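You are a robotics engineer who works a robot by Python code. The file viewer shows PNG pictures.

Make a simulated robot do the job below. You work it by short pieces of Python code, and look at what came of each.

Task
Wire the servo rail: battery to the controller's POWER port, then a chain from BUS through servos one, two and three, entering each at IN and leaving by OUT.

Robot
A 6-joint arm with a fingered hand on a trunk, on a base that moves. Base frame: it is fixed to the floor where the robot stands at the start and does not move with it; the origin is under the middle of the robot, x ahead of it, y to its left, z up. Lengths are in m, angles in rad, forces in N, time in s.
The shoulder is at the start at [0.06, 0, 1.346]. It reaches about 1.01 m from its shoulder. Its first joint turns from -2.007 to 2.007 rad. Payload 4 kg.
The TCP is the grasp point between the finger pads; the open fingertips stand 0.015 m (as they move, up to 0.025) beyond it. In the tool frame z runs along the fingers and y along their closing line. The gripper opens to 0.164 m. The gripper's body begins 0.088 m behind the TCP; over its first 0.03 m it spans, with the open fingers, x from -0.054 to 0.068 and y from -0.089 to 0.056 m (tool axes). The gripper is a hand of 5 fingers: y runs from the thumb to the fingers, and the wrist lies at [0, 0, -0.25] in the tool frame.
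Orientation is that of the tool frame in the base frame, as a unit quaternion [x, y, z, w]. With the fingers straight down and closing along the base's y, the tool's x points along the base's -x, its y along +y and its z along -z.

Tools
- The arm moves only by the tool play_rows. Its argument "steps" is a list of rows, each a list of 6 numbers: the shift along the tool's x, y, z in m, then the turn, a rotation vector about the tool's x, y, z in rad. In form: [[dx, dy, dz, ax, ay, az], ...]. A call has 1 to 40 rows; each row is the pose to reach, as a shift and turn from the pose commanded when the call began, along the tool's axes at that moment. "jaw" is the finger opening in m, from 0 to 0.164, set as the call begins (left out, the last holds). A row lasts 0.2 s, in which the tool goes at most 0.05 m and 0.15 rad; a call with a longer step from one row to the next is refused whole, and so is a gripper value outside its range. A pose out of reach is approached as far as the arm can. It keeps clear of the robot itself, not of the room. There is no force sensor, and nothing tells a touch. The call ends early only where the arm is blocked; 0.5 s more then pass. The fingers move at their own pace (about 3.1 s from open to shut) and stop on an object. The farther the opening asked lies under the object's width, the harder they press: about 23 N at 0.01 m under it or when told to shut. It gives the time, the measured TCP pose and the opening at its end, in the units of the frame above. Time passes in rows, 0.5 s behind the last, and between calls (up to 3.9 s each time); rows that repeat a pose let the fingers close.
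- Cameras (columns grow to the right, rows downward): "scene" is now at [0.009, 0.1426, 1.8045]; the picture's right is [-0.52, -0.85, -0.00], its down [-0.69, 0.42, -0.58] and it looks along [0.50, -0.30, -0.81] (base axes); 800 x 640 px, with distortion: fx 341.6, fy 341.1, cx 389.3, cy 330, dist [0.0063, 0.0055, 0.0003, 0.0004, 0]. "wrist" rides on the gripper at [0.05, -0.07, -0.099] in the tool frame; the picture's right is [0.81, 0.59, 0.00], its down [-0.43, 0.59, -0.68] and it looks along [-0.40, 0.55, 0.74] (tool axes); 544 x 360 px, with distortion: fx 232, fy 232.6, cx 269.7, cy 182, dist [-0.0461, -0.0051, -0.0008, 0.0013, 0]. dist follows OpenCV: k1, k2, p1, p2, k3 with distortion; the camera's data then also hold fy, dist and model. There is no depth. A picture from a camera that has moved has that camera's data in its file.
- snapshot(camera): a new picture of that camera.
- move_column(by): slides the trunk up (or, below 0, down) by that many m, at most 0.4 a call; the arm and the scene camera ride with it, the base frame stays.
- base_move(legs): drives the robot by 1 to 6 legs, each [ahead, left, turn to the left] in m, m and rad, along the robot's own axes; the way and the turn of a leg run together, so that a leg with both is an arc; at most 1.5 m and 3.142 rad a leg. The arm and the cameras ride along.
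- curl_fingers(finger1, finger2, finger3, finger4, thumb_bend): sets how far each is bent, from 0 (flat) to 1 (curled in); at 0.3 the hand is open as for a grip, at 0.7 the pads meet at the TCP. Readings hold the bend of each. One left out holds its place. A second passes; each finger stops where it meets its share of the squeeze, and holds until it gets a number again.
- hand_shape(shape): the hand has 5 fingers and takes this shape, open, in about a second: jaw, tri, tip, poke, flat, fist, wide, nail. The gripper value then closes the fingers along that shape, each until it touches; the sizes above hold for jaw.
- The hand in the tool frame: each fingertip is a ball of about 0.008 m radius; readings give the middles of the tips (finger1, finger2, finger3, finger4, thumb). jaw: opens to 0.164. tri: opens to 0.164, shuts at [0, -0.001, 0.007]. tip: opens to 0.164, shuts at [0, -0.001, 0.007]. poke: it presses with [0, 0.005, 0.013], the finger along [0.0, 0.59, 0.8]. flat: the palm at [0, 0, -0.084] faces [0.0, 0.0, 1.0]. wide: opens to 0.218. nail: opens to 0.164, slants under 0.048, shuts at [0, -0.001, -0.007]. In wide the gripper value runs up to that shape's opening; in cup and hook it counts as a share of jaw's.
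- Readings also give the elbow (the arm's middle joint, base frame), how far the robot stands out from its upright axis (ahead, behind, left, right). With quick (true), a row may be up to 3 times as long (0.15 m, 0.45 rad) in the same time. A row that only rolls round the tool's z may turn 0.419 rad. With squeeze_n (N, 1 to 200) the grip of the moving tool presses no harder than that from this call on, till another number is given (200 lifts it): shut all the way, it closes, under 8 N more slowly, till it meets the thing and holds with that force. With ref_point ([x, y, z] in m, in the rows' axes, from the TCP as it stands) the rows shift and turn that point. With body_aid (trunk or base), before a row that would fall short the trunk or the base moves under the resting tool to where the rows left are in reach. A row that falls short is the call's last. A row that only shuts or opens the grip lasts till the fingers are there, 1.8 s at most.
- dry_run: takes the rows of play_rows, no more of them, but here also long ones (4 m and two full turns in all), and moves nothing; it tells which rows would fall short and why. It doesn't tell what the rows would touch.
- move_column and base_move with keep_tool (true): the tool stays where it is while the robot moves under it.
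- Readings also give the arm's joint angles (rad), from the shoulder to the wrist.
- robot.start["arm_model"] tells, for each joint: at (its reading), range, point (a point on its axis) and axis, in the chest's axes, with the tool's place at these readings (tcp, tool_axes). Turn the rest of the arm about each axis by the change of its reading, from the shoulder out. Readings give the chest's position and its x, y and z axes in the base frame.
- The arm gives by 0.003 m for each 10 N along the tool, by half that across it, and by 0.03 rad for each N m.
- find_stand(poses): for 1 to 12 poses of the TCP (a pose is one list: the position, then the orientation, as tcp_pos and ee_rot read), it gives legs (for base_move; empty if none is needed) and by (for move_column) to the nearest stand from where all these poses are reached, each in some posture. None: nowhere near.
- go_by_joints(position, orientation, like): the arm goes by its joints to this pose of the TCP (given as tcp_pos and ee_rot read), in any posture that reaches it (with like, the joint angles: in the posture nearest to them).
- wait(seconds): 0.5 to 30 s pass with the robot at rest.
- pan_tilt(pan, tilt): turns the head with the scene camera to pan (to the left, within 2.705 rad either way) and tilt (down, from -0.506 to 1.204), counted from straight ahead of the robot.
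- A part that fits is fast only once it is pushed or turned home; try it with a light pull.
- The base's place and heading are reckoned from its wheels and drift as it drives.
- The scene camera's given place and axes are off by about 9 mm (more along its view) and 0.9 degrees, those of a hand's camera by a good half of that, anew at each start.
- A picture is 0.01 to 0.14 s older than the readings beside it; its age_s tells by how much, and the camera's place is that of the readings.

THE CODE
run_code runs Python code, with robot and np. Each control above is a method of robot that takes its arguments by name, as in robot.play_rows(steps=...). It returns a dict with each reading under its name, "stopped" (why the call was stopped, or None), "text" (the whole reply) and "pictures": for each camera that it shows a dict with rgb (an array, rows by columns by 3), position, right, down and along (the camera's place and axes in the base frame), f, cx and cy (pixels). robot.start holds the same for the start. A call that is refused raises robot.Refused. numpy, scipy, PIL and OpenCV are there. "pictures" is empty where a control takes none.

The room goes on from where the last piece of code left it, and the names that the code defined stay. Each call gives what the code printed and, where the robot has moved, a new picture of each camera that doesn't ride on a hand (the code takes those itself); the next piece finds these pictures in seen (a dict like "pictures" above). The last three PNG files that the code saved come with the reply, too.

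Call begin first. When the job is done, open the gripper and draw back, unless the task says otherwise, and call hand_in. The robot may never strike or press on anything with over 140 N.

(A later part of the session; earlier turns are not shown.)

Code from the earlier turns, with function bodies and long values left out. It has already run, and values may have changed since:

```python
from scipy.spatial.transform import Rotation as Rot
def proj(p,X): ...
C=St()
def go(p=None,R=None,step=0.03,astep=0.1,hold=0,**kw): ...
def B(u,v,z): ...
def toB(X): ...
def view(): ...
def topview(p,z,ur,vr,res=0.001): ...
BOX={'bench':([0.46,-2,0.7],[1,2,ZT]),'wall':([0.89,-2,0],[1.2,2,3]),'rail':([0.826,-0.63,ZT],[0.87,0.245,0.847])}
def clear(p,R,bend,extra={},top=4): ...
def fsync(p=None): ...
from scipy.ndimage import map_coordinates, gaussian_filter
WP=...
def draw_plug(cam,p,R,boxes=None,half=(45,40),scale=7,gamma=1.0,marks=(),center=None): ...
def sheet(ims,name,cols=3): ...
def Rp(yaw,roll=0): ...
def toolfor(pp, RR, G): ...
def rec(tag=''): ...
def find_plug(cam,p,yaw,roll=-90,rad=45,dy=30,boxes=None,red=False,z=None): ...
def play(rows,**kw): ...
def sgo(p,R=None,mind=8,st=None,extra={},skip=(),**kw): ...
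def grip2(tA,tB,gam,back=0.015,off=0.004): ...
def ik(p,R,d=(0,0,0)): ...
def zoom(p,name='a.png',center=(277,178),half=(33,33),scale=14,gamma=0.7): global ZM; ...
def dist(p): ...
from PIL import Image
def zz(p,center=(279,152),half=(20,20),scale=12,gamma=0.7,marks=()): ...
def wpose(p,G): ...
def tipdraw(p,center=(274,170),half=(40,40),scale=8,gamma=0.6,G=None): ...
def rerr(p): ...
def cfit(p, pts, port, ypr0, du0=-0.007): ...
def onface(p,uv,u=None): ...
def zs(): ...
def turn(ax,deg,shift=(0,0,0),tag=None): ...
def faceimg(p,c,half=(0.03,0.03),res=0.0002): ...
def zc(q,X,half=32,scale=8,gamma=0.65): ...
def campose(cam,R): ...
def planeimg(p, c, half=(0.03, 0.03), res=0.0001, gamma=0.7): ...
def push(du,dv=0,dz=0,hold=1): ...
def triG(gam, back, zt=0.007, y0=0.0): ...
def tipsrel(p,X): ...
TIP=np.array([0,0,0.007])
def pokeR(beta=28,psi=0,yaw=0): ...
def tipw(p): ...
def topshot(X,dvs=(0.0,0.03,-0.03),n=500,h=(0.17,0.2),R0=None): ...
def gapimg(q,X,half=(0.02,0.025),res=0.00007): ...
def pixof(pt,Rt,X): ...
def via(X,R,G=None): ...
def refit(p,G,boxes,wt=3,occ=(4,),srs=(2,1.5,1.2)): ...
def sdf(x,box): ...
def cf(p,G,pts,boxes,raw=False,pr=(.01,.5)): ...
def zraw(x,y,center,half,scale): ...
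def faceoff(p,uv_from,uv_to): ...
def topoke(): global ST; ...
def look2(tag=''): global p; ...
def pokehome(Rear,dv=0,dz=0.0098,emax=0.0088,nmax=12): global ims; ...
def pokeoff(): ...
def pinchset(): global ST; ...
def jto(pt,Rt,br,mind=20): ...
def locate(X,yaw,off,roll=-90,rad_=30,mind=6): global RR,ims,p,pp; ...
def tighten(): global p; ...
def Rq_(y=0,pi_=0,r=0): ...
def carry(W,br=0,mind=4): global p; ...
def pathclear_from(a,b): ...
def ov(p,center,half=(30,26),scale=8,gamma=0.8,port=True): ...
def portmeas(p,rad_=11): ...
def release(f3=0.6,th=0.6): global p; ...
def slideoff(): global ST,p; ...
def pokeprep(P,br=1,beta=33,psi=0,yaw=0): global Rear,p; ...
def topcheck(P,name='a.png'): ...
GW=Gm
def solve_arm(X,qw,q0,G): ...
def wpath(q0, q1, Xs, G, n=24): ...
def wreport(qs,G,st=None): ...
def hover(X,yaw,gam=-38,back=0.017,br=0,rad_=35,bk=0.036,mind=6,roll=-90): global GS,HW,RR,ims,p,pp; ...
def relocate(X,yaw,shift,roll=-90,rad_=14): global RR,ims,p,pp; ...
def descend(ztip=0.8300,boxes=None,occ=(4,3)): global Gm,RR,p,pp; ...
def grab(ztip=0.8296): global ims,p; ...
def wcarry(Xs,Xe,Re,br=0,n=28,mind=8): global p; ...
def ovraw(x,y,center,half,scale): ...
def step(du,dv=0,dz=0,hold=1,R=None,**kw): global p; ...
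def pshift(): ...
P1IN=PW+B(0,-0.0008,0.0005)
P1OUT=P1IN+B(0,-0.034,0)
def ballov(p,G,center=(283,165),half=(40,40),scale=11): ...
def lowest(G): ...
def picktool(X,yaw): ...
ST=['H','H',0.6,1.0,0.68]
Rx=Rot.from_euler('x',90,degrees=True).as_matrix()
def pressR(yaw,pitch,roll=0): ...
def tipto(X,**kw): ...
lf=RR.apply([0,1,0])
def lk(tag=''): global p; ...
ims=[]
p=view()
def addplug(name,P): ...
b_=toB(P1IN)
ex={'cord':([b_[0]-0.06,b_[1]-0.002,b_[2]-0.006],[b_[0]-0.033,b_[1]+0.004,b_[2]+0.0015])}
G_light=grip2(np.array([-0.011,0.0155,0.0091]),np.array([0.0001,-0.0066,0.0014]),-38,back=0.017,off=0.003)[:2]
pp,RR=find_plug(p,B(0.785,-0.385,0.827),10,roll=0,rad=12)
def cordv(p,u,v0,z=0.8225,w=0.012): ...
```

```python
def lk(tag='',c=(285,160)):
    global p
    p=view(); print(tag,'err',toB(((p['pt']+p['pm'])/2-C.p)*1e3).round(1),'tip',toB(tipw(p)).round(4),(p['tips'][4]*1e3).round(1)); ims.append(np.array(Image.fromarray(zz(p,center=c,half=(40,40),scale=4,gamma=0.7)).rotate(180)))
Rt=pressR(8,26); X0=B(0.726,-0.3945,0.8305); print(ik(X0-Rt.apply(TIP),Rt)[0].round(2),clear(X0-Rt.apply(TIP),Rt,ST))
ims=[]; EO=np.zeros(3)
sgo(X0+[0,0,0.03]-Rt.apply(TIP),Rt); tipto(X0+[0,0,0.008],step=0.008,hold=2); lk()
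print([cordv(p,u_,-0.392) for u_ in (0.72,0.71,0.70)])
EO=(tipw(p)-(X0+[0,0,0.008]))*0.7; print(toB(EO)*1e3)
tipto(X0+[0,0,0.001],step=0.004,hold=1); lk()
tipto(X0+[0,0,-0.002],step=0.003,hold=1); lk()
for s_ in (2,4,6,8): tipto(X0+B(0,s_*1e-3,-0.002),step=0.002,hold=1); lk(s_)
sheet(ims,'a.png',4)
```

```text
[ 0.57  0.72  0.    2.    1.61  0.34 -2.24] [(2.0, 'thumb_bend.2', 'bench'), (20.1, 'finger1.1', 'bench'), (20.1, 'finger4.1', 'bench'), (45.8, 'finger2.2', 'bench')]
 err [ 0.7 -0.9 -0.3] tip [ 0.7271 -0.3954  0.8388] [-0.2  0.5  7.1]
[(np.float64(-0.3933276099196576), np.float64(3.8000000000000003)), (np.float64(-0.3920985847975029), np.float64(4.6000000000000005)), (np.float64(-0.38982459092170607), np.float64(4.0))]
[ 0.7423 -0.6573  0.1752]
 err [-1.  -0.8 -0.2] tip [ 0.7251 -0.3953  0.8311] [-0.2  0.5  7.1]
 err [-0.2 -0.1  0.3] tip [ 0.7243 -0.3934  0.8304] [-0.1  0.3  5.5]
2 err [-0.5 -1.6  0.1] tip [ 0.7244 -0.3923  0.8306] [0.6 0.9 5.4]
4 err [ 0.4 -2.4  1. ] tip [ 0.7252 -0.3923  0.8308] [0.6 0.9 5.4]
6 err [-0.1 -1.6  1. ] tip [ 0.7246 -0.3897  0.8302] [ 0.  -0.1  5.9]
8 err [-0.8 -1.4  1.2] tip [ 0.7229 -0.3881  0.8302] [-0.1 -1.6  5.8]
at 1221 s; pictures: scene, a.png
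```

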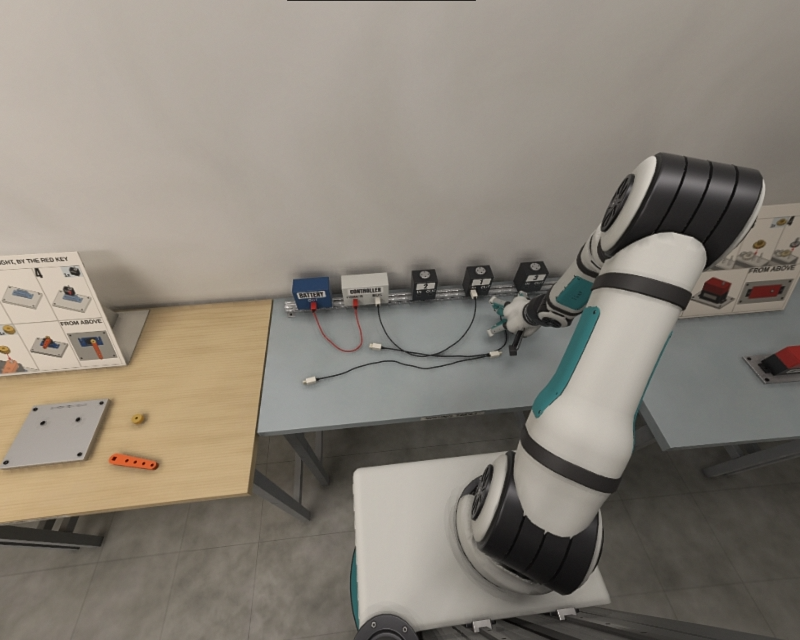

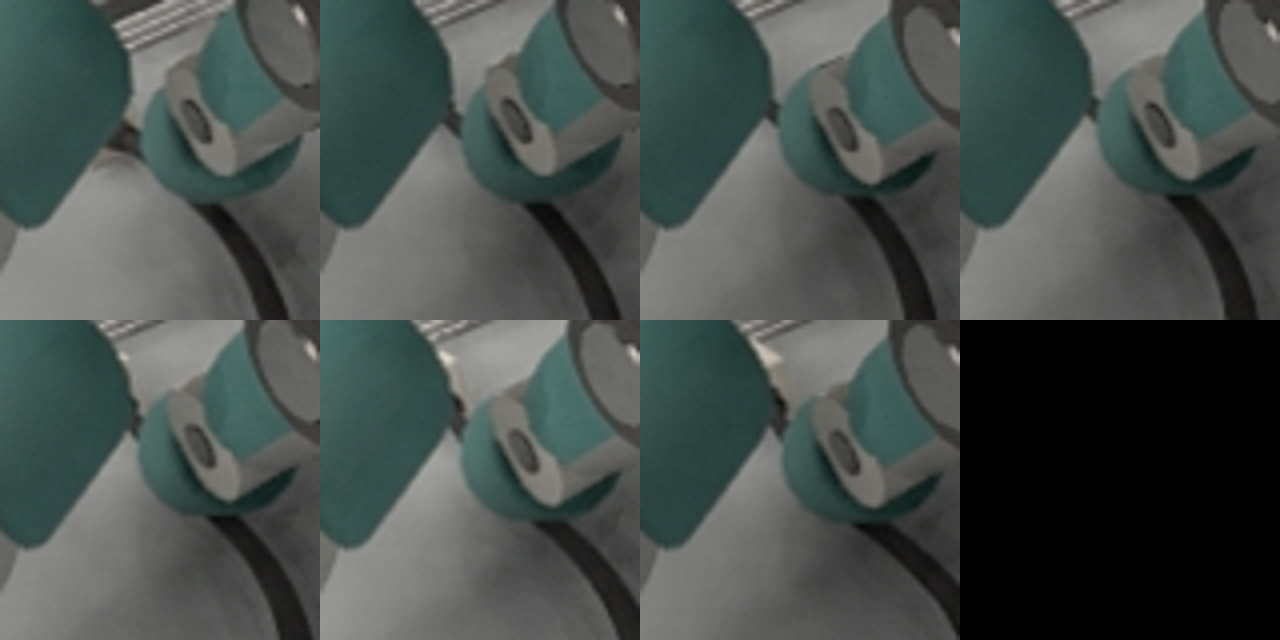

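```python
ims=[]
for s_ in (10,12): tipto(X0+B(0,s_*1e-3,-0.002),step=0.002,hold=1); lk(s_)
sheet(ims,'b.png',2)
go(C.p+[0,0,0.015],step=0.005); sgo(C.p+B(0.03,-0.008,0.04),hold=1); p=view()
Image.fromarray(draw_plug(p,pp,RR,boxes=WP,scale=8)).save('a.png')
```

```text
10 err [-1.2 -1.4  2.3] tip [ 0.7215 -0.3865  0.8303] [-0.1 -1.6  5.8]
12 err [-0.5 -1.3  1.7] tip [ 0.7251 -0.3836  0.8299] [-0.1  0.4  7. ]
at 1224 s; pictures: scene, b.png, a.png
```

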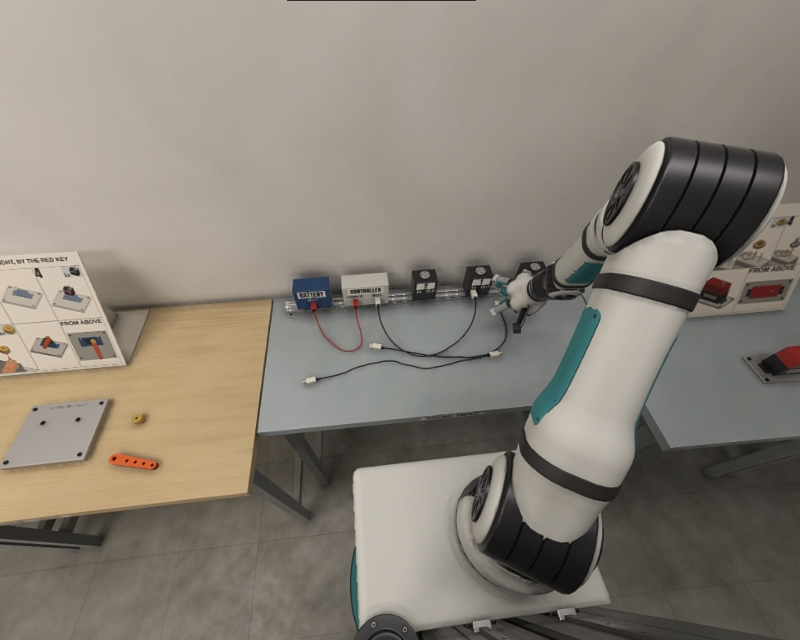

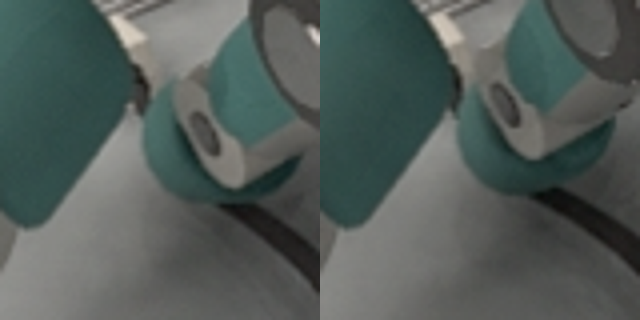

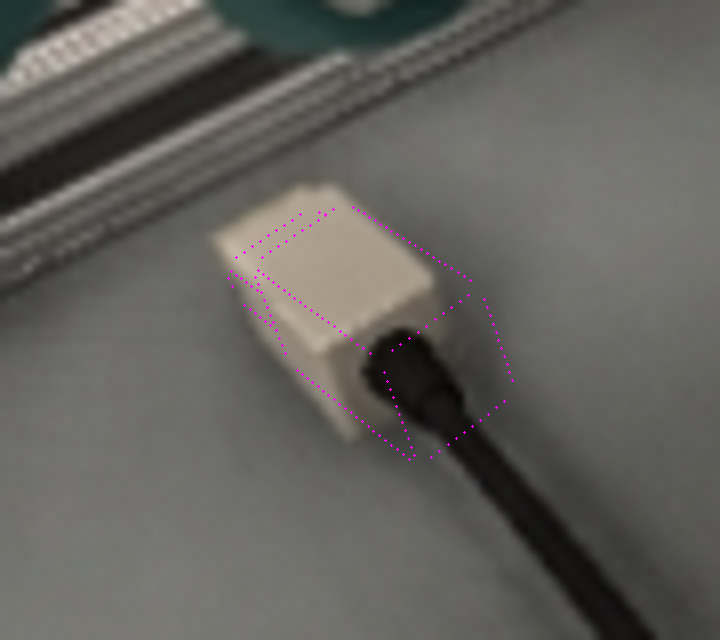

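```python
pp,RR=find_plug(p,B(0.795,-0.384,0.827),6,roll=0,rad=12); XbR=pp.copy()
Gf=(G_light[0],G_light[1]@Rx); stl=['H','H',0.63,1.0,0.69]
c8=np.array([[(lo,hi)[i][0],(lo,hi)[j][1],(lo,hi)[k][2]] for lo,hi in WP for i in (0,1) for j in (0,1) for k in (0,1)])
def setdown(Xxy,R_,G_):
    z=0.8205-R_.apply(c8)[:,2].min(); X=np.array([Xxy[0],Xxy[1],z]); return X,toolfor(X,R_,G_)
for roll in (50,60,70,-50,-60):
    for pit in (10,20,30):
        X,t=setdown(B(0.75,-0.41,0),Rq_(10,pit,roll),Gf); q=ik(*t)
        print(roll,pit,'rear low %.1f'%((X+Rq_(10,pit,roll).apply(c8[:4])[:,:])[:,2].min()*1e3-820.5),q[0][[4,5,6]].round(2),clear(*t,stl,top=3))
```

```text
fit n 94 rms px 0.57 sd [0.2245 0.126  8.8884]
score 0.76
plug at [ 0.7949 -0.3862  0.827 ] yaw,pitch,roll [3. 0. 0.]
50 10 rear low 4.1 [ 1.33  0.75 -0.37] [(-5.1, 'finger3.2', 'bench'), (12.3, 'thumb_bend.2', 'bench'), (27.3, 'finger4.0', 'bench')]
50 20 rear low 8.5 [ 1.04  0.69 -0.01] [(-1.3, 'finger3.2', 'bench'), (14.0, 'thumb_bend.2', 'bench'), (35.8, 'finger2.1', 'bench')]
50 30 rear low 13.8 [0.72 0.72 0.37] [(3.4, 'finger3.2', 'bench'), (16.3, 'thumb_bend.2', 'bench'), (35.3, 'finger2.0', 's3')]
60 10 rear low 4.1 [ 1.25  0.88 -0.19] [(-9.8, 'finger3.1', 'bench'), (13.7, 'thumb_bend.2', 'bench'), (25.7, 'finger2.1', 'bench')]
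60 20 rear low 9.0 [1.02 0.83 0.11] [(-3.2, 'finger3.2', 'bench'), (15.9, 'thumb_bend.2', 'bench'), (27.7, 'finger2.1', 'bench')]
60 30 rear low 14.3 [0.77 0.85 0.44] [(1.8, 'finger3.2', 'bench'), (18.1, 'thumb_bend.2', 'bench'), (29.2, 'finger2.1', 'bench')]
70 10 rear low 4.1 [ 1.22  1.02 -0.05] [(-14.6, 'finger3.1', 'bench'), (14.5, 'thumb_bend.2', 'bench'), (15.7, 'finger2.1', 'bench')]
70 20 rear low 9.6 [1.03 0.96 0.22] [(-6.2, 'finger3.1', 'bench'), (17.2, 'thumb_bend.2', 'bench'), (18.7, 'finger2.1', 'bench')]
70 30 rear low 14.9 [0.83 0.96 0.5 ] [(0.2, 'finger3.2', 'bench'), (19.3, 'thumb_bend.2', 'bench'), (20.8, 'finger1.0', 's3')]
-50 10 rear low 4.1 [-2.92  1.35  3.11] [(-58.2, 'cam', 'bench'), (-29.1, 'thumb_bend.0', 'bench'), (-16.5, 'palm', 'bench')]
-50 20 rear low 8.5 [-2.85  1.15  2.97] [(-43.4, 'cam', 'bench'), (-19.2, 'thumb_bend.0', 'bench'), (-9.4, 'finger1.0', 'bench')]
-50 30 rear low 13.8 [-2.74  0.95  2.79] [(-26.7, 'cam', 'bench'), (-7.7, 'thumb_bend.0', 'bench'), (-6.3, 'finger1.0', 'bench')]
-60 10 rear low 4.1 [-2.92  1.51  2.99] [(-80.6, 'cam', 'bench'), (-35.9, 'thumb_bend.0', 'bench'), (-30.5, 'palm', 'bench')]
-60 20 rear low 9.0 [-2.88  1.32  2.86] [(-64.3, 'cam', 'bench'), (-25.2, 'thumb_bend.0', 'bench'), (-24.4, 'finger1.0', 'bench')]
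-60 30 rear low 14.3 [-2.81  1.13  2.7 ] [(-46.0, 'cam', 'bench'), (-20.1, 'finger1.0', 'bench'), (-13.2, 'thumb_bend.0', 'bench')]
at 1224 s; pictures: none, as the robot has not moved
```

```python
def strokepts(pp,RR,x=-0.011,h0=0.0095,h1=0.0125,th=(0,10,20,30,40,50,58)):
    piv=pp+RR.apply([x,0.0061,-0.0065]); lf=RR.apply([0,1,0]); out=[]
    for t in th:
        h=h0+(h1-h0)*min(t/40,1); a=np.radians(t); out.append(piv+lf*(-0.0200*np.cos(a)+h*np.sin(a))+[0,0,0.0200*np.sin(a)+h*np.cos(a)-0.0008])
    return out,lf
S,lf=strokepts(pp,RR)
for yaw,pit in ((35,20),(50,20),(50,25),(65,22)):
    Rt=pressR(yaw,pit); print(yaw,pit,ik(S[0]-Rt.apply(TIP),Rt)[0][[3,4,5,6]].round(2),clear(S[0]-Rt.apply(TIP),Rt,ST,top=3),clear(S[-1]-Rt.apply(TIP),Rt,ST,top=2))
```

```text
35 20 [ 1.65  1.12  0.68 -2.18] [(0.7, 'thumb_bend.2', 'bench'), (15.7, 'finger1.1', 'bench'), (15.7, 'finger4.1', 'bench')] [(14.8, 'thumb_bend.2', 'bench'), (23.2, 'finger4.1', 's3')]
50 20 [ 1.49  0.91  0.86 -2.19] [(0.5, 'finger4.0', 's3'), (0.7, 'thumb_bend.2', 'bench'), (12.9, 'finger4.0', 'rail')] [(1.5, 'finger4.0', 's3'), (14.8, 'thumb_bend.2', 'bench')]
50 25 [ 1.49  0.81  0.81 -2.09] [(-1.2, 'finger4.0', 's3'), (0.7, 'thumb_bend.2', 'bench'), (13.5, 'finger4.1', 'rail')] [(-0.2, 'finger4.0', 's3'), (14.4, 'finger3.1', 's1')]
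65 22 [ 1.31  0.72  1.03 -2.22] [(-20.4, 'finger4.0', 's3'), (-1.0, 'finger4.1', 'rail'), (0.7, 'thumb_bend.2', 'bench')] [(-5.9, 'finger4.0', 's3'), (8.4, 'finger3.1', 's1')]
at 1224 s; pictures: none, as the robot has not moved
```

```python
Rt=pressR(35,20); ims=[]; EO=np.zeros(3)
sgo(S[0]-lf*0.006+B(-0.02,0,0.03)-Rt.apply(TIP),Rt,hold=2); p=view(); fsync(p)
pp,RR=find_plug(p,pp,3,roll=0,rad=10); Image.fromarray(draw_plug(p,pp,RR,boxes=WP,scale=7)).save('b.png')
S,lf=strokepts(pp,RR)
tipto(S[0]-lf*0.006+[0,0,0.008],step=0.012); tipto(S[0]-lf*0.005+[0,0,0.002],step=0.006,hold=2); lk('',(280,160))
EO=(tipw(p)-(S[0]-lf*0.005+[0,0,0.002]))*0.7; print(toB(EO)*1e3)
Image.fromarray(draw_plug(p,pp,RR,boxes=WP,scale=7)).save('a.png')
```

```text
fit n 85 rms px 0.39 sd [ 0.2217  0.1887 12.6939]
score 0.52
plug at [ 0.7917 -0.3889  0.827 ] yaw,pitch,roll [6.1 0.  0. ]
Traceback (most recent call last):
  File "code261", line 3, in <module>
    pp,RR=find_plug(p,pp,3,roll=0,rad=10); Image.fromarray(draw_plug(p,pp,RR,boxes=WP,scale=7)).save('b.png')
          ~~~~~~~~~^^^^^^^^^^^^^^^^^^^^^^
  File "code42", line 27, in find_plug
    print('score %.2f'%best[0]); show(pp,RR); assert best[0]>0.55,'plug not found'
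                                                     ^^^^^^^^^^^^
AssertionError: plug not found
at 1226 s; pictures: scene
```

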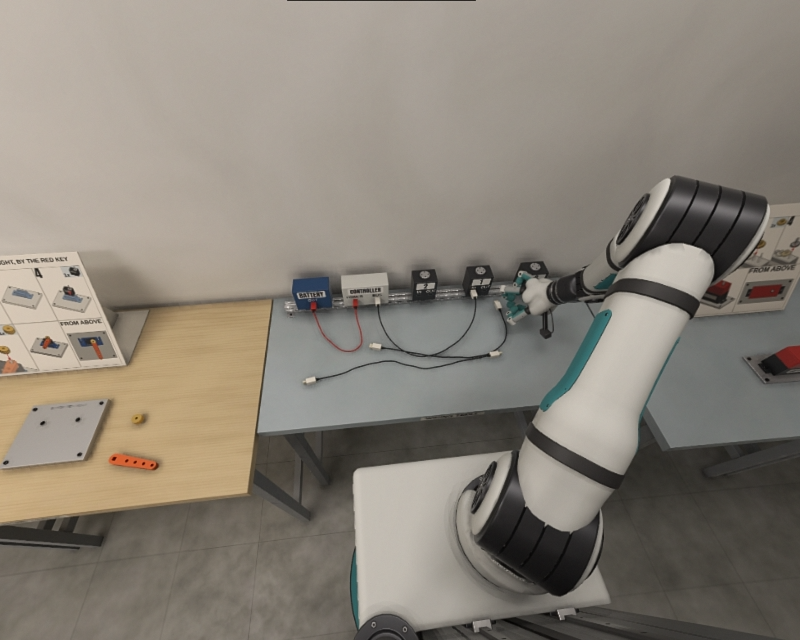

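```python
pp=XbR.copy(); RR=Rp(4,0); i0=draw_plug(p,pp,RR,boxes=WP,scale=7)
S,lf=strokepts(pp,RR)
tipto(S[0]-lf*0.007+[0,0,0.010],step=0.012); tipto(S[0]-lf*0.006+[0,0,0.002],step=0.006,hold=2); lk('',(280,160))
EO=(tipw(p)-(S[0]-lf*0.006+[0,0,0.002]))*0.7; print(toB(EO)*1e3)
sheet([i0,draw_plug(p,pp,RR,boxes=WP,scale=7)],'a.png',2)
```

```text
err [-2.   0.2  1.4] tip [ 0.7821 -0.4063  0.8322] [ 0.4 -0.1  6.6]
[-2.2591  0.3487  0.7009]
at 1228 s; pictures: scene, a.png
```

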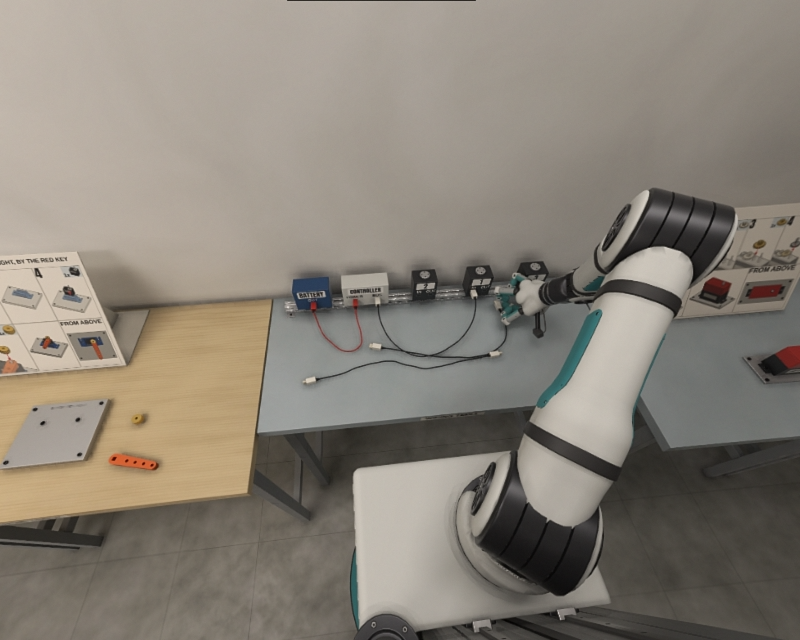

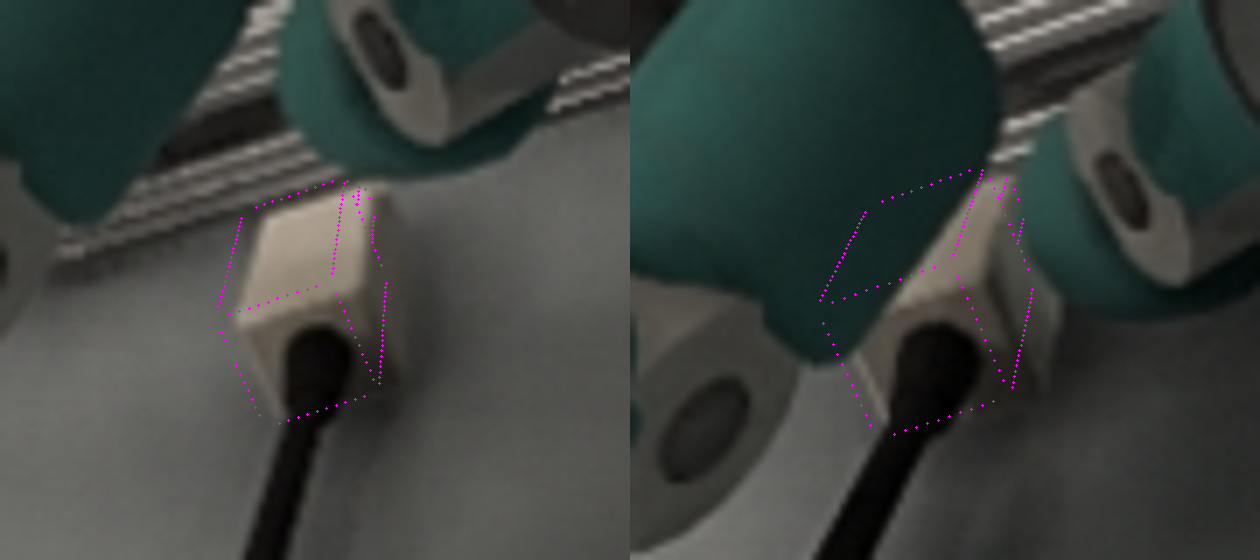

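```python
pp=B(0.7922,-0.3887,0.827); RR=Rp(5,0); S,lf=strokepts(pp,RR,x=-0.013,h0=0.0105,h1=0.0125); ims=[]
tipto(S[0]-lf*0.002,step=0.003,hold=0)
for k,X in enumerate(S):
    tipto(X+lf*0.0005,step=0.003,hold=1); lk(k,(280,160))
sheet(ims,'a.png',4)
```

```text
0 err [-1.   0.5  1.9] tip [ 0.7811 -0.4029  0.8313] [ 0.4 -0.1  6.6]
1 err [-0.8  1.2  1.1] tip [ 0.7819 -0.4008  0.8351] [ 0.4 -0.1  6.6]
2 err [0.1 0.2 0.7] tip [ 0.782  -0.3983  0.8376] [ 0.4 -0.1  6.6]
3 err [-0.7 -0.1  1.8] tip [ 0.7809 -0.3954  0.8414] [ 0.4 -0.1  6.6]
4 err [-0.8  1.2  0.8] tip [ 0.78   -0.3896  0.8417] [ 0.4 -0.1  6.6]
5 err [0.  1.8 0.5] tip [ 0.7807 -0.3849  0.8429] [ 0.4 -0.1  6.6]
6 err [0.2 0.9 1.2] tip [ 0.78   -0.383   0.8441] [ 0.4 -0.1  6.6]
at 1234 s; pictures: scene, a.png
```

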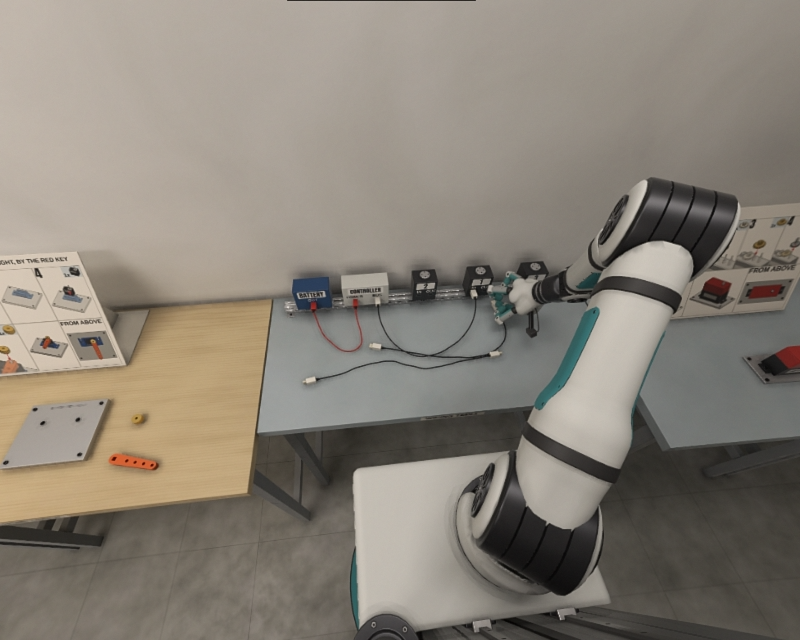

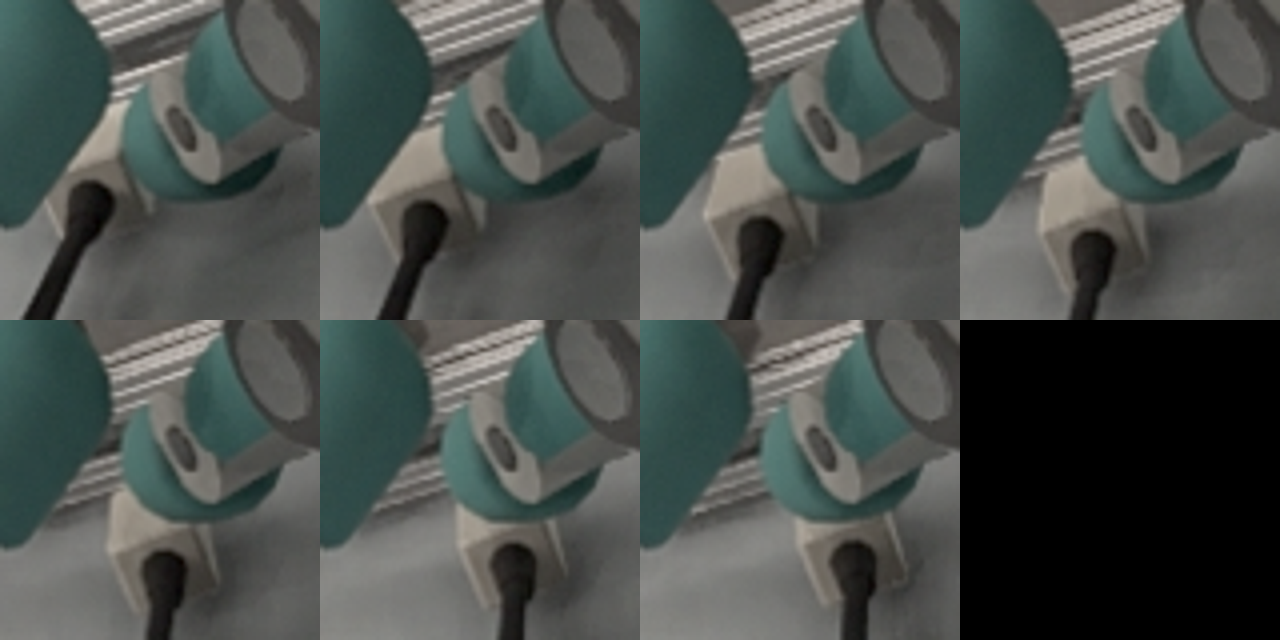

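```python
ims=[]
tipto(S[3]-lf*0.008+[0,0,0.004],step=0.008); tipto(S[0]-lf*0.004,step=0.006,hold=1)
EO=EO+np.array([0,0,0.0005])
for k,X in enumerate(S):
    tipto(X+lf*0.0025+[0,0,-0.001-0.0004*min(k,3)],step=0.003,hold=1); lk(k,(280,160))
sheet(ims,'a.png',4)
```

```text
0 err [0.1 1.2 0.8] tip [ 0.7816 -0.4003  0.8294] [ 0.4 -0.1  6.6]
1 err [1.  1.  1.3] tip [ 0.7825 -0.398   0.8335] [ 0.4 -0.1  6.6]
2 err [1.  0.9 0.3] tip [ 0.7823 -0.3961  0.8349] [ 0.4 -0.1  6.6]
3 err [1.2 1.5 0.9] tip [ 0.7821 -0.3917  0.8373] [ 0.4 -0.1  6.6]
4 err [0.2 1.5 1.6] tip [ 0.781  -0.3883  0.8413] [ 0.4 -0.1  6.6]
5 err [-0.3  1.5  0.9] tip [ 0.7809 -0.3835  0.8408] [ 0.4 -0.1  6.6]
6 err [0.1 0.9 1.2] tip [ 0.7803 -0.381   0.841 ] [ 0.4 -0.1  6.6]
at 1242 s; pictures: scene, a.png
```

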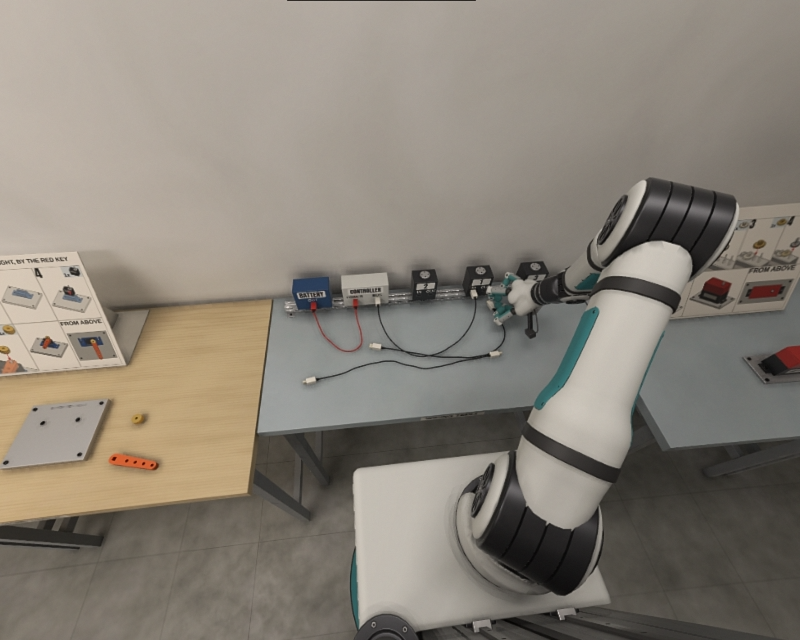

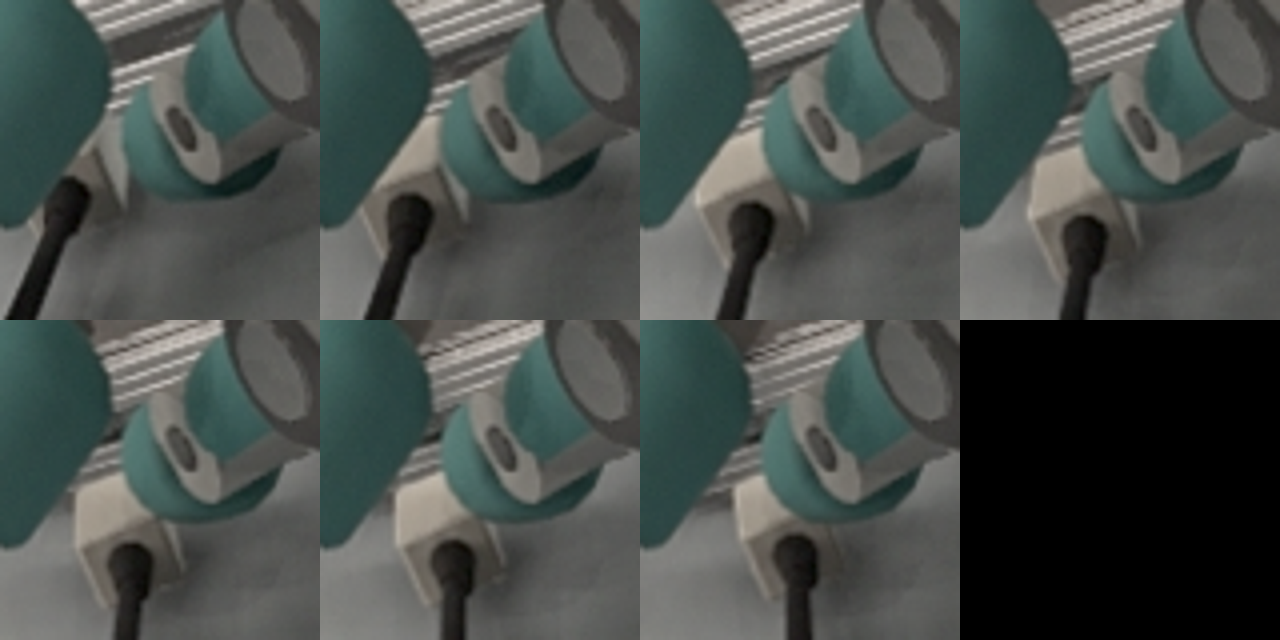

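```python
go(C.p+[0,0,0.012],step=0.006); sgo(C.p+B(-0.01,0.0,0.035),hold=2); p=view(); fsync(p)
try: pp,RR=find_plug(p,B(0.792,-0.376,0.827),0,roll=0,rad=14)
except AssertionError as e: print(e)
Image.fromarray(draw_plug(p,pp,RR,boxes=WP,scale=7)).save('a.png')
G_b1=(np.array([2.6686,6.5162,24.7552])*1e-3,Rot.from_matrix(np.array([[0.69,-0.73,0.04],[-0.03,-0.09,-1.],[0.73,0.68,-0.08]])).as_matrix())
for nm,G_ in (('GW',GW),('b1',G_b1)):
    Gf=(G_[0],G_[1]@Rx)
    for R_ in (Rq_(0,0,0),Rq_(3,3,2)):
        t=toolfor(P1OUT+B(-0.004,0,0),R_,Gf); print(nm,[q[[4,5,6]].round(2) for q in ik(*t)],clear(*t,['H','H',0.62,1.0,0.725],extra=ex,top=5))
```

```text
fit n 87 rms px 0.58 sd [0.2348 0.1025 5.9852]
score 0.66
plug at [ 0.7962 -0.3679  0.827 ] yaw,pitch,roll [10.5  0.   0. ]
GW [array([ 2.93,  0.44, -1.63]), array([-0.21, -0.44,  1.51])] [(2.0, 'thumb_bend.2', 'p_1in'), (5.5, 'thumb_bend.2', 'b_1in'), (7.3, 'thumb_bend.2', 'cord'), (7.6, 'finger1.1', 's1'), (15.2, 'finger4.0', 'cord')]
GW [array([ 2.68,  0.36, -1.43]), array([-0.46, -0.36,  1.71])] [(4.6, 'thumb_bend.2', 'p_1in'), (7.1, 'finger1.1', 's1'), (8.3, 'thumb_bend.2', 'b_1in'), (10.1, 'thumb_bend.2', 'cord'), (17.3, 'thumb_bend.2', 's1')]
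b1 [array([ 2.73,  0.47, -1.49]), array([-0.41, -0.47,  1.65])] [(2.9, 'thumb_bend.2', 'p_1in'), (7.4, 'thumb_bend.2', 'b_1in'), (8.4, 'finger1.1', 's1'), (9.6, 'thumb_bend.2', 'cord'), (14.3, 'thumb_bend.2', 's1')]
b1 [array([ 2.47,  0.4 , -1.28]), array([-0.67, -0.4 ,  1.86])] [(5.5, 'thumb_bend.2', 'p_1in'), (8.0, 'finger1.1', 's1'), (10.1, 'thumb_bend.2', 'b_1in'), (12.2, 'thumb_bend.2', 'cord'), (14.2, 'thumb_bend.2', 's1')]
at 1244 s; pictures: scene, a.png
```

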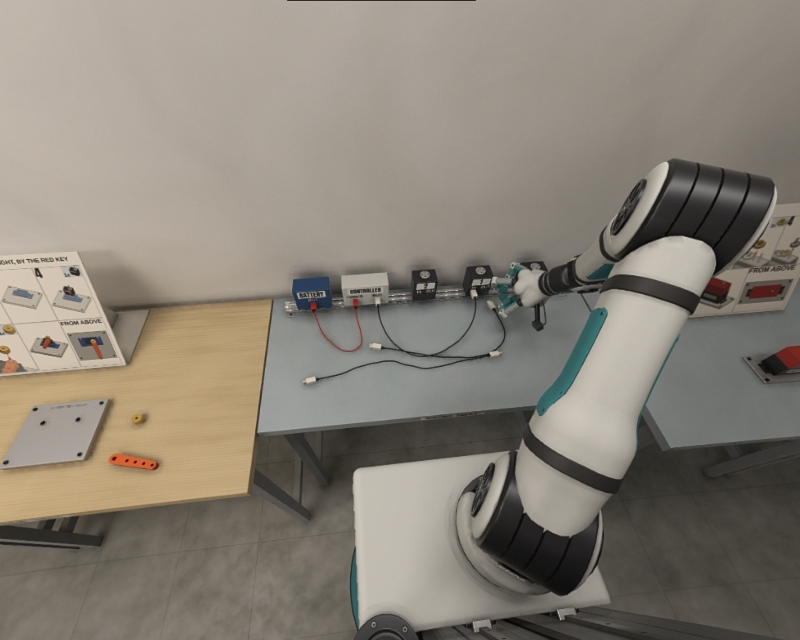

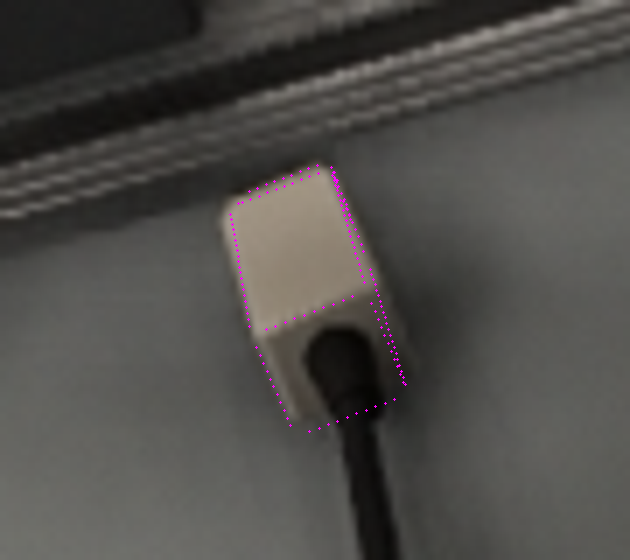

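```python
XbR=pp.copy(); ybR=10.5
sgo(C.p+B(-0.04,-0.0,0.06)); pinchset(); play([(C.p,C.R)],squeeze_n=12)
DY=4; DR=1.5
pt,Rt=picktool(XbR,ybR); print([q.round(2) for q in ik(pt,Rt)],clear(pt,Rt,ST,top=7,extra=ex))
try: hover(XbR,ybR,back=0.018,br=1,roll=0,rad_=14)
except AssertionError as e: print('ERR',e)
print(C.r['joint angles'])
```

```text
t 1254.4 bend [0.75, 0.75, 0.6, 1.0, 0.7] tips [[0.0264, -0.009, -0.0319], [0.0158, 0.0214, -0.032], [-0.017, 0.0223, 0.0077], [0.0199, 0.0063, -0.0455], [-0.0007, -0.0106, 0.0044]]
[array([ 0.52,  0.85,  0.  ,  2.04,  2.42,  0.71, -1.89]), array([ 0.52,  0.85,  0.  ,  2.04, -0.72, -0.71,  1.25])] [(-1.9, 'thumb_bend.2', 'bench'), (0.7, 'finger3.2', 'bench'), (6.1, 'finger1.1', 'cord'), (6.3, 'finger4.0', 'bench'), (6.7, 'finger1.1', 'b_1in'), (9.7, 'finger1.1', 'p_1in'), (27.0, 'thumb_bend.1', 'cord')]
eps 4.6 rA 0.0196
rows 60 clearance (51.9, 'thumb_bend.2', 'bench')
[0.625, 0.574, 0.0, 2.168, -1.126, -0.668, 1.573]
fit n 88 rms px 0.35 sd [0.1305 0.1022 7.8048]
score 0.83
plug at [ 0.7983 -0.3665  0.827 ] yaw,pitch,roll [14.2  0.   0. ]
[0.628, 0.773, 0.0, 2.101, -0.997, -0.745, 1.388]
at 1270 s; pictures: scene, w.png, a.png
```

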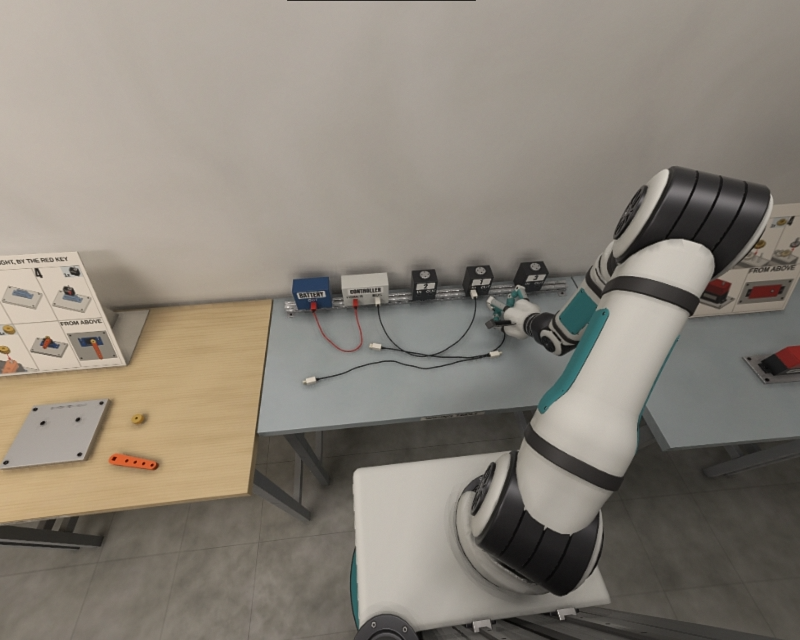

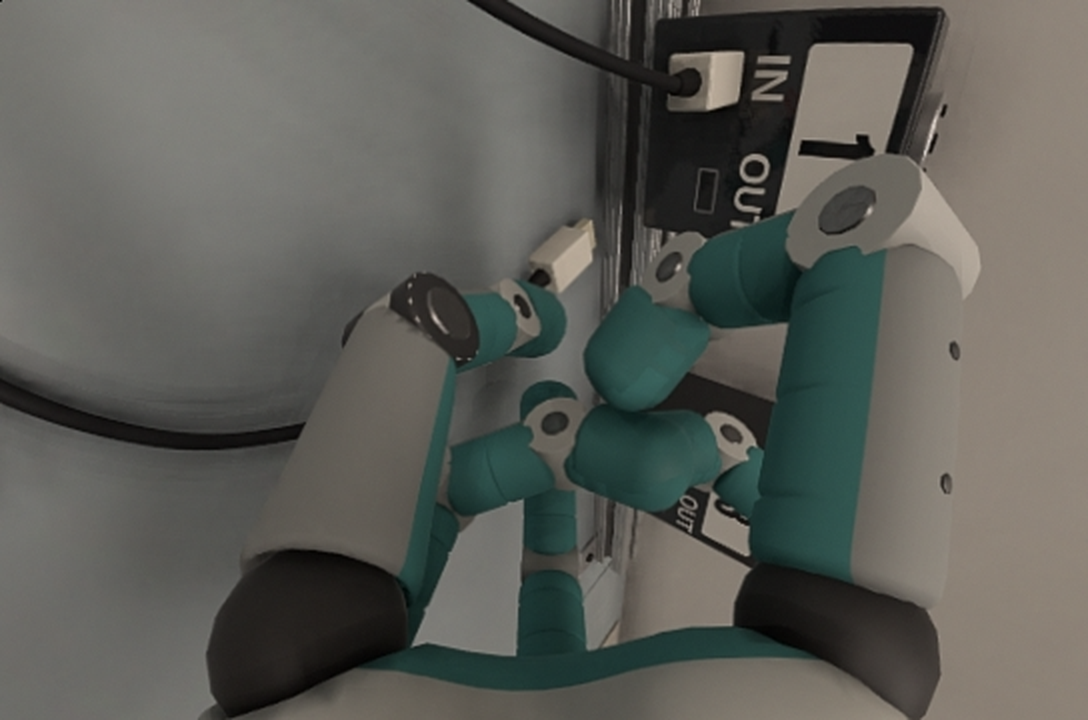

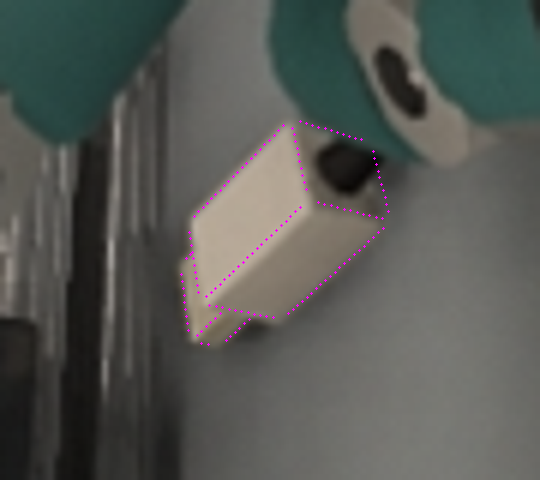

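```python
DY=3
pt,Rt=picktool(pp,13.5); sd=Rp(13.5+DY,-90).apply([0,0,1]); ok=True
for dz,s_ in ((0.022,0.005),(0.011,0.005),(0.005,0.005),(0,0.002),(0.008,0.002)):
    c=[x for x in clear(pt+sd*s_+[0,0,dz],Rt,ST,top=8,extra=ex) if x[2]!='bench'][:3]; print(dz,c); ok&=[x for x in c if x[2]!='cord'][0][0]>2
if ok: grab(0.8300); Image.open('a.png').save('b.png')
```

```text
0.022 [(16.5, 'thumb_bend.1', 'cord'), (22.3, 'finger1.1', 'cord'), (22.5, 'finger1.1', 'b_1in')]
0.011 [(13.3, 'finger1.1', 'cord'), (14.3, 'finger1.1', 'b_1in'), (16.1, 'finger1.1', 'p_1in')]
0.005 [(9.3, 'finger1.1', 'cord'), (11.0, 'finger1.1', 'b_1in'), (14.0, 'finger1.1', 'p_1in')]
0 [(9.1, 'finger1.1', 'cord'), (11.2, 'finger1.1', 'b_1in'), (14.2, 'finger1.1', 'p_1in')]
0.008 [(13.4, 'finger1.1', 'cord'), (14.1, 'finger1.1', 'b_1in'), (15.6, 'finger1.1', 'p_1in')]
sync [0.8 0.3 0.7] fits [[0.7983, -0.3666, 0.827], [0.7986, -0.3664, 0.827], [0.7986, -0.3664, 0.827]]
plug at [ 0.7984 -0.3665  0.827 ] yaw,pitch,roll [14.9  0.   0. ]
low t 1273.6 err [-0.5 -0.6 -0.4] bend [0.75, 0.75, 0.6, 1.0, 0.69] [-0.017, 0.0223, 0.0077] [-0.0001, -0.0083, 0.0027]
tips z [0.8274 0.8315]
[[-18.7, -20.0, 0.9], [-20.7, 15.0, 5.1]]
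close t 1275.2 err [-0.5 -0.7 -0.4] bend [0.75, 0.75, 0.64, 1.0, 0.68] [-0.0123, 0.0169, 0.008] [-0.0001, -0.0083, 0.0027]
lifted t 1276.0 err [ 0.3 -2.6  0.2] bend [0.75, 0.75, 0.63, 1.0, 0.79] [-0.0123, 0.0171, 0.0087] [0.0, -0.0062, 0.0012]
dist 27.4
at 1276 s; pictures: scene, a.png, b.png
```

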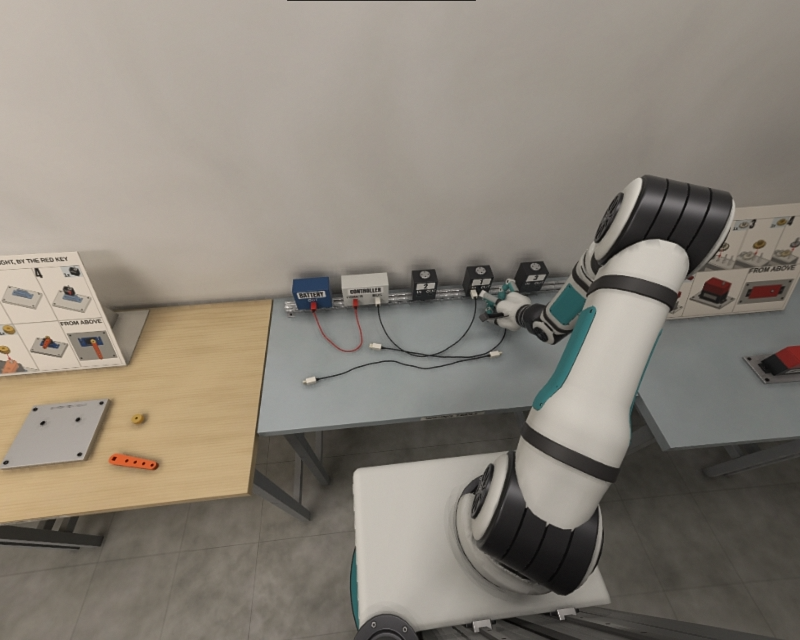

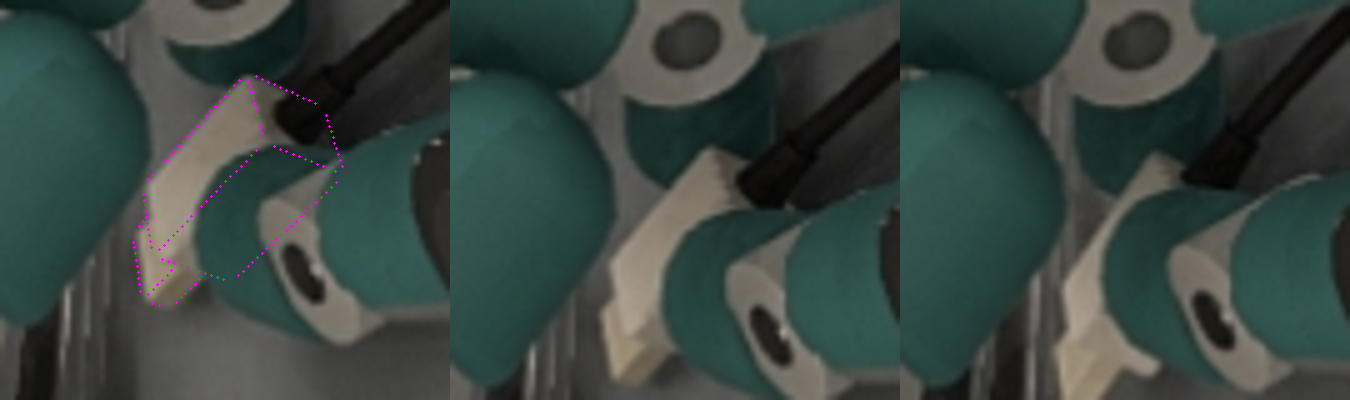

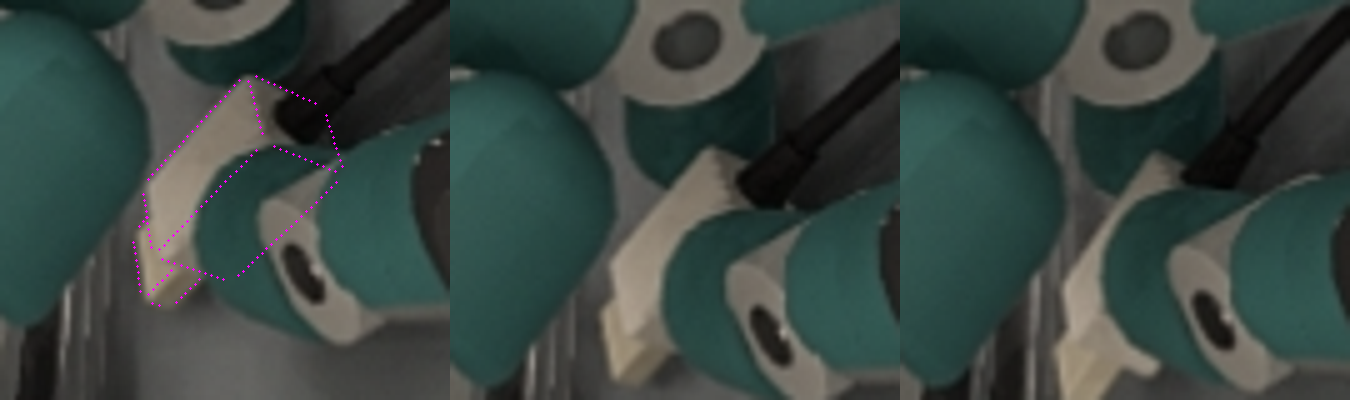

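```python
go(C.p+B(-0.03,-0.008,0),step=0.008,hold=1); p=rec('back'); pl=p
tighten(); C.r=robot.wait(seconds=2); p=rec('after 2 s'); print(dist(p))
zoom(pl,'b.png',center=(280,162),half=(36,36),scale=8); zoom(p,'a.png',center=(280,162),half=(36,36),scale=13)
```

```text
back t 1277.4 err [ 0.2 -1.1 -0.6] bend [0.75, 0.75, 0.63, 1.0, 0.79] [-0.0121, 0.0164, 0.0104] [0.0, -0.0062, 0.0012]
tight t 1280.0 err [ 0.1 -1.3 -0.3] bend [0.75, 0.75, 0.69, 1.0, 0.74] [-0.009, 0.0068, 0.0066] [0.0001, 0.0002, 0.0007]
12.695668552699379
after 2 s t 1282.0 err [ 0.1 -1.3 -0.4] bend [0.75, 0.75, 0.69, 1.0, 0.74] [-0.009, 0.0068, 0.0066] [0.0001, 0.0002, 0.0007]
12.695668552699379
at 1282 s; pictures: scene, b.png, a.png
```

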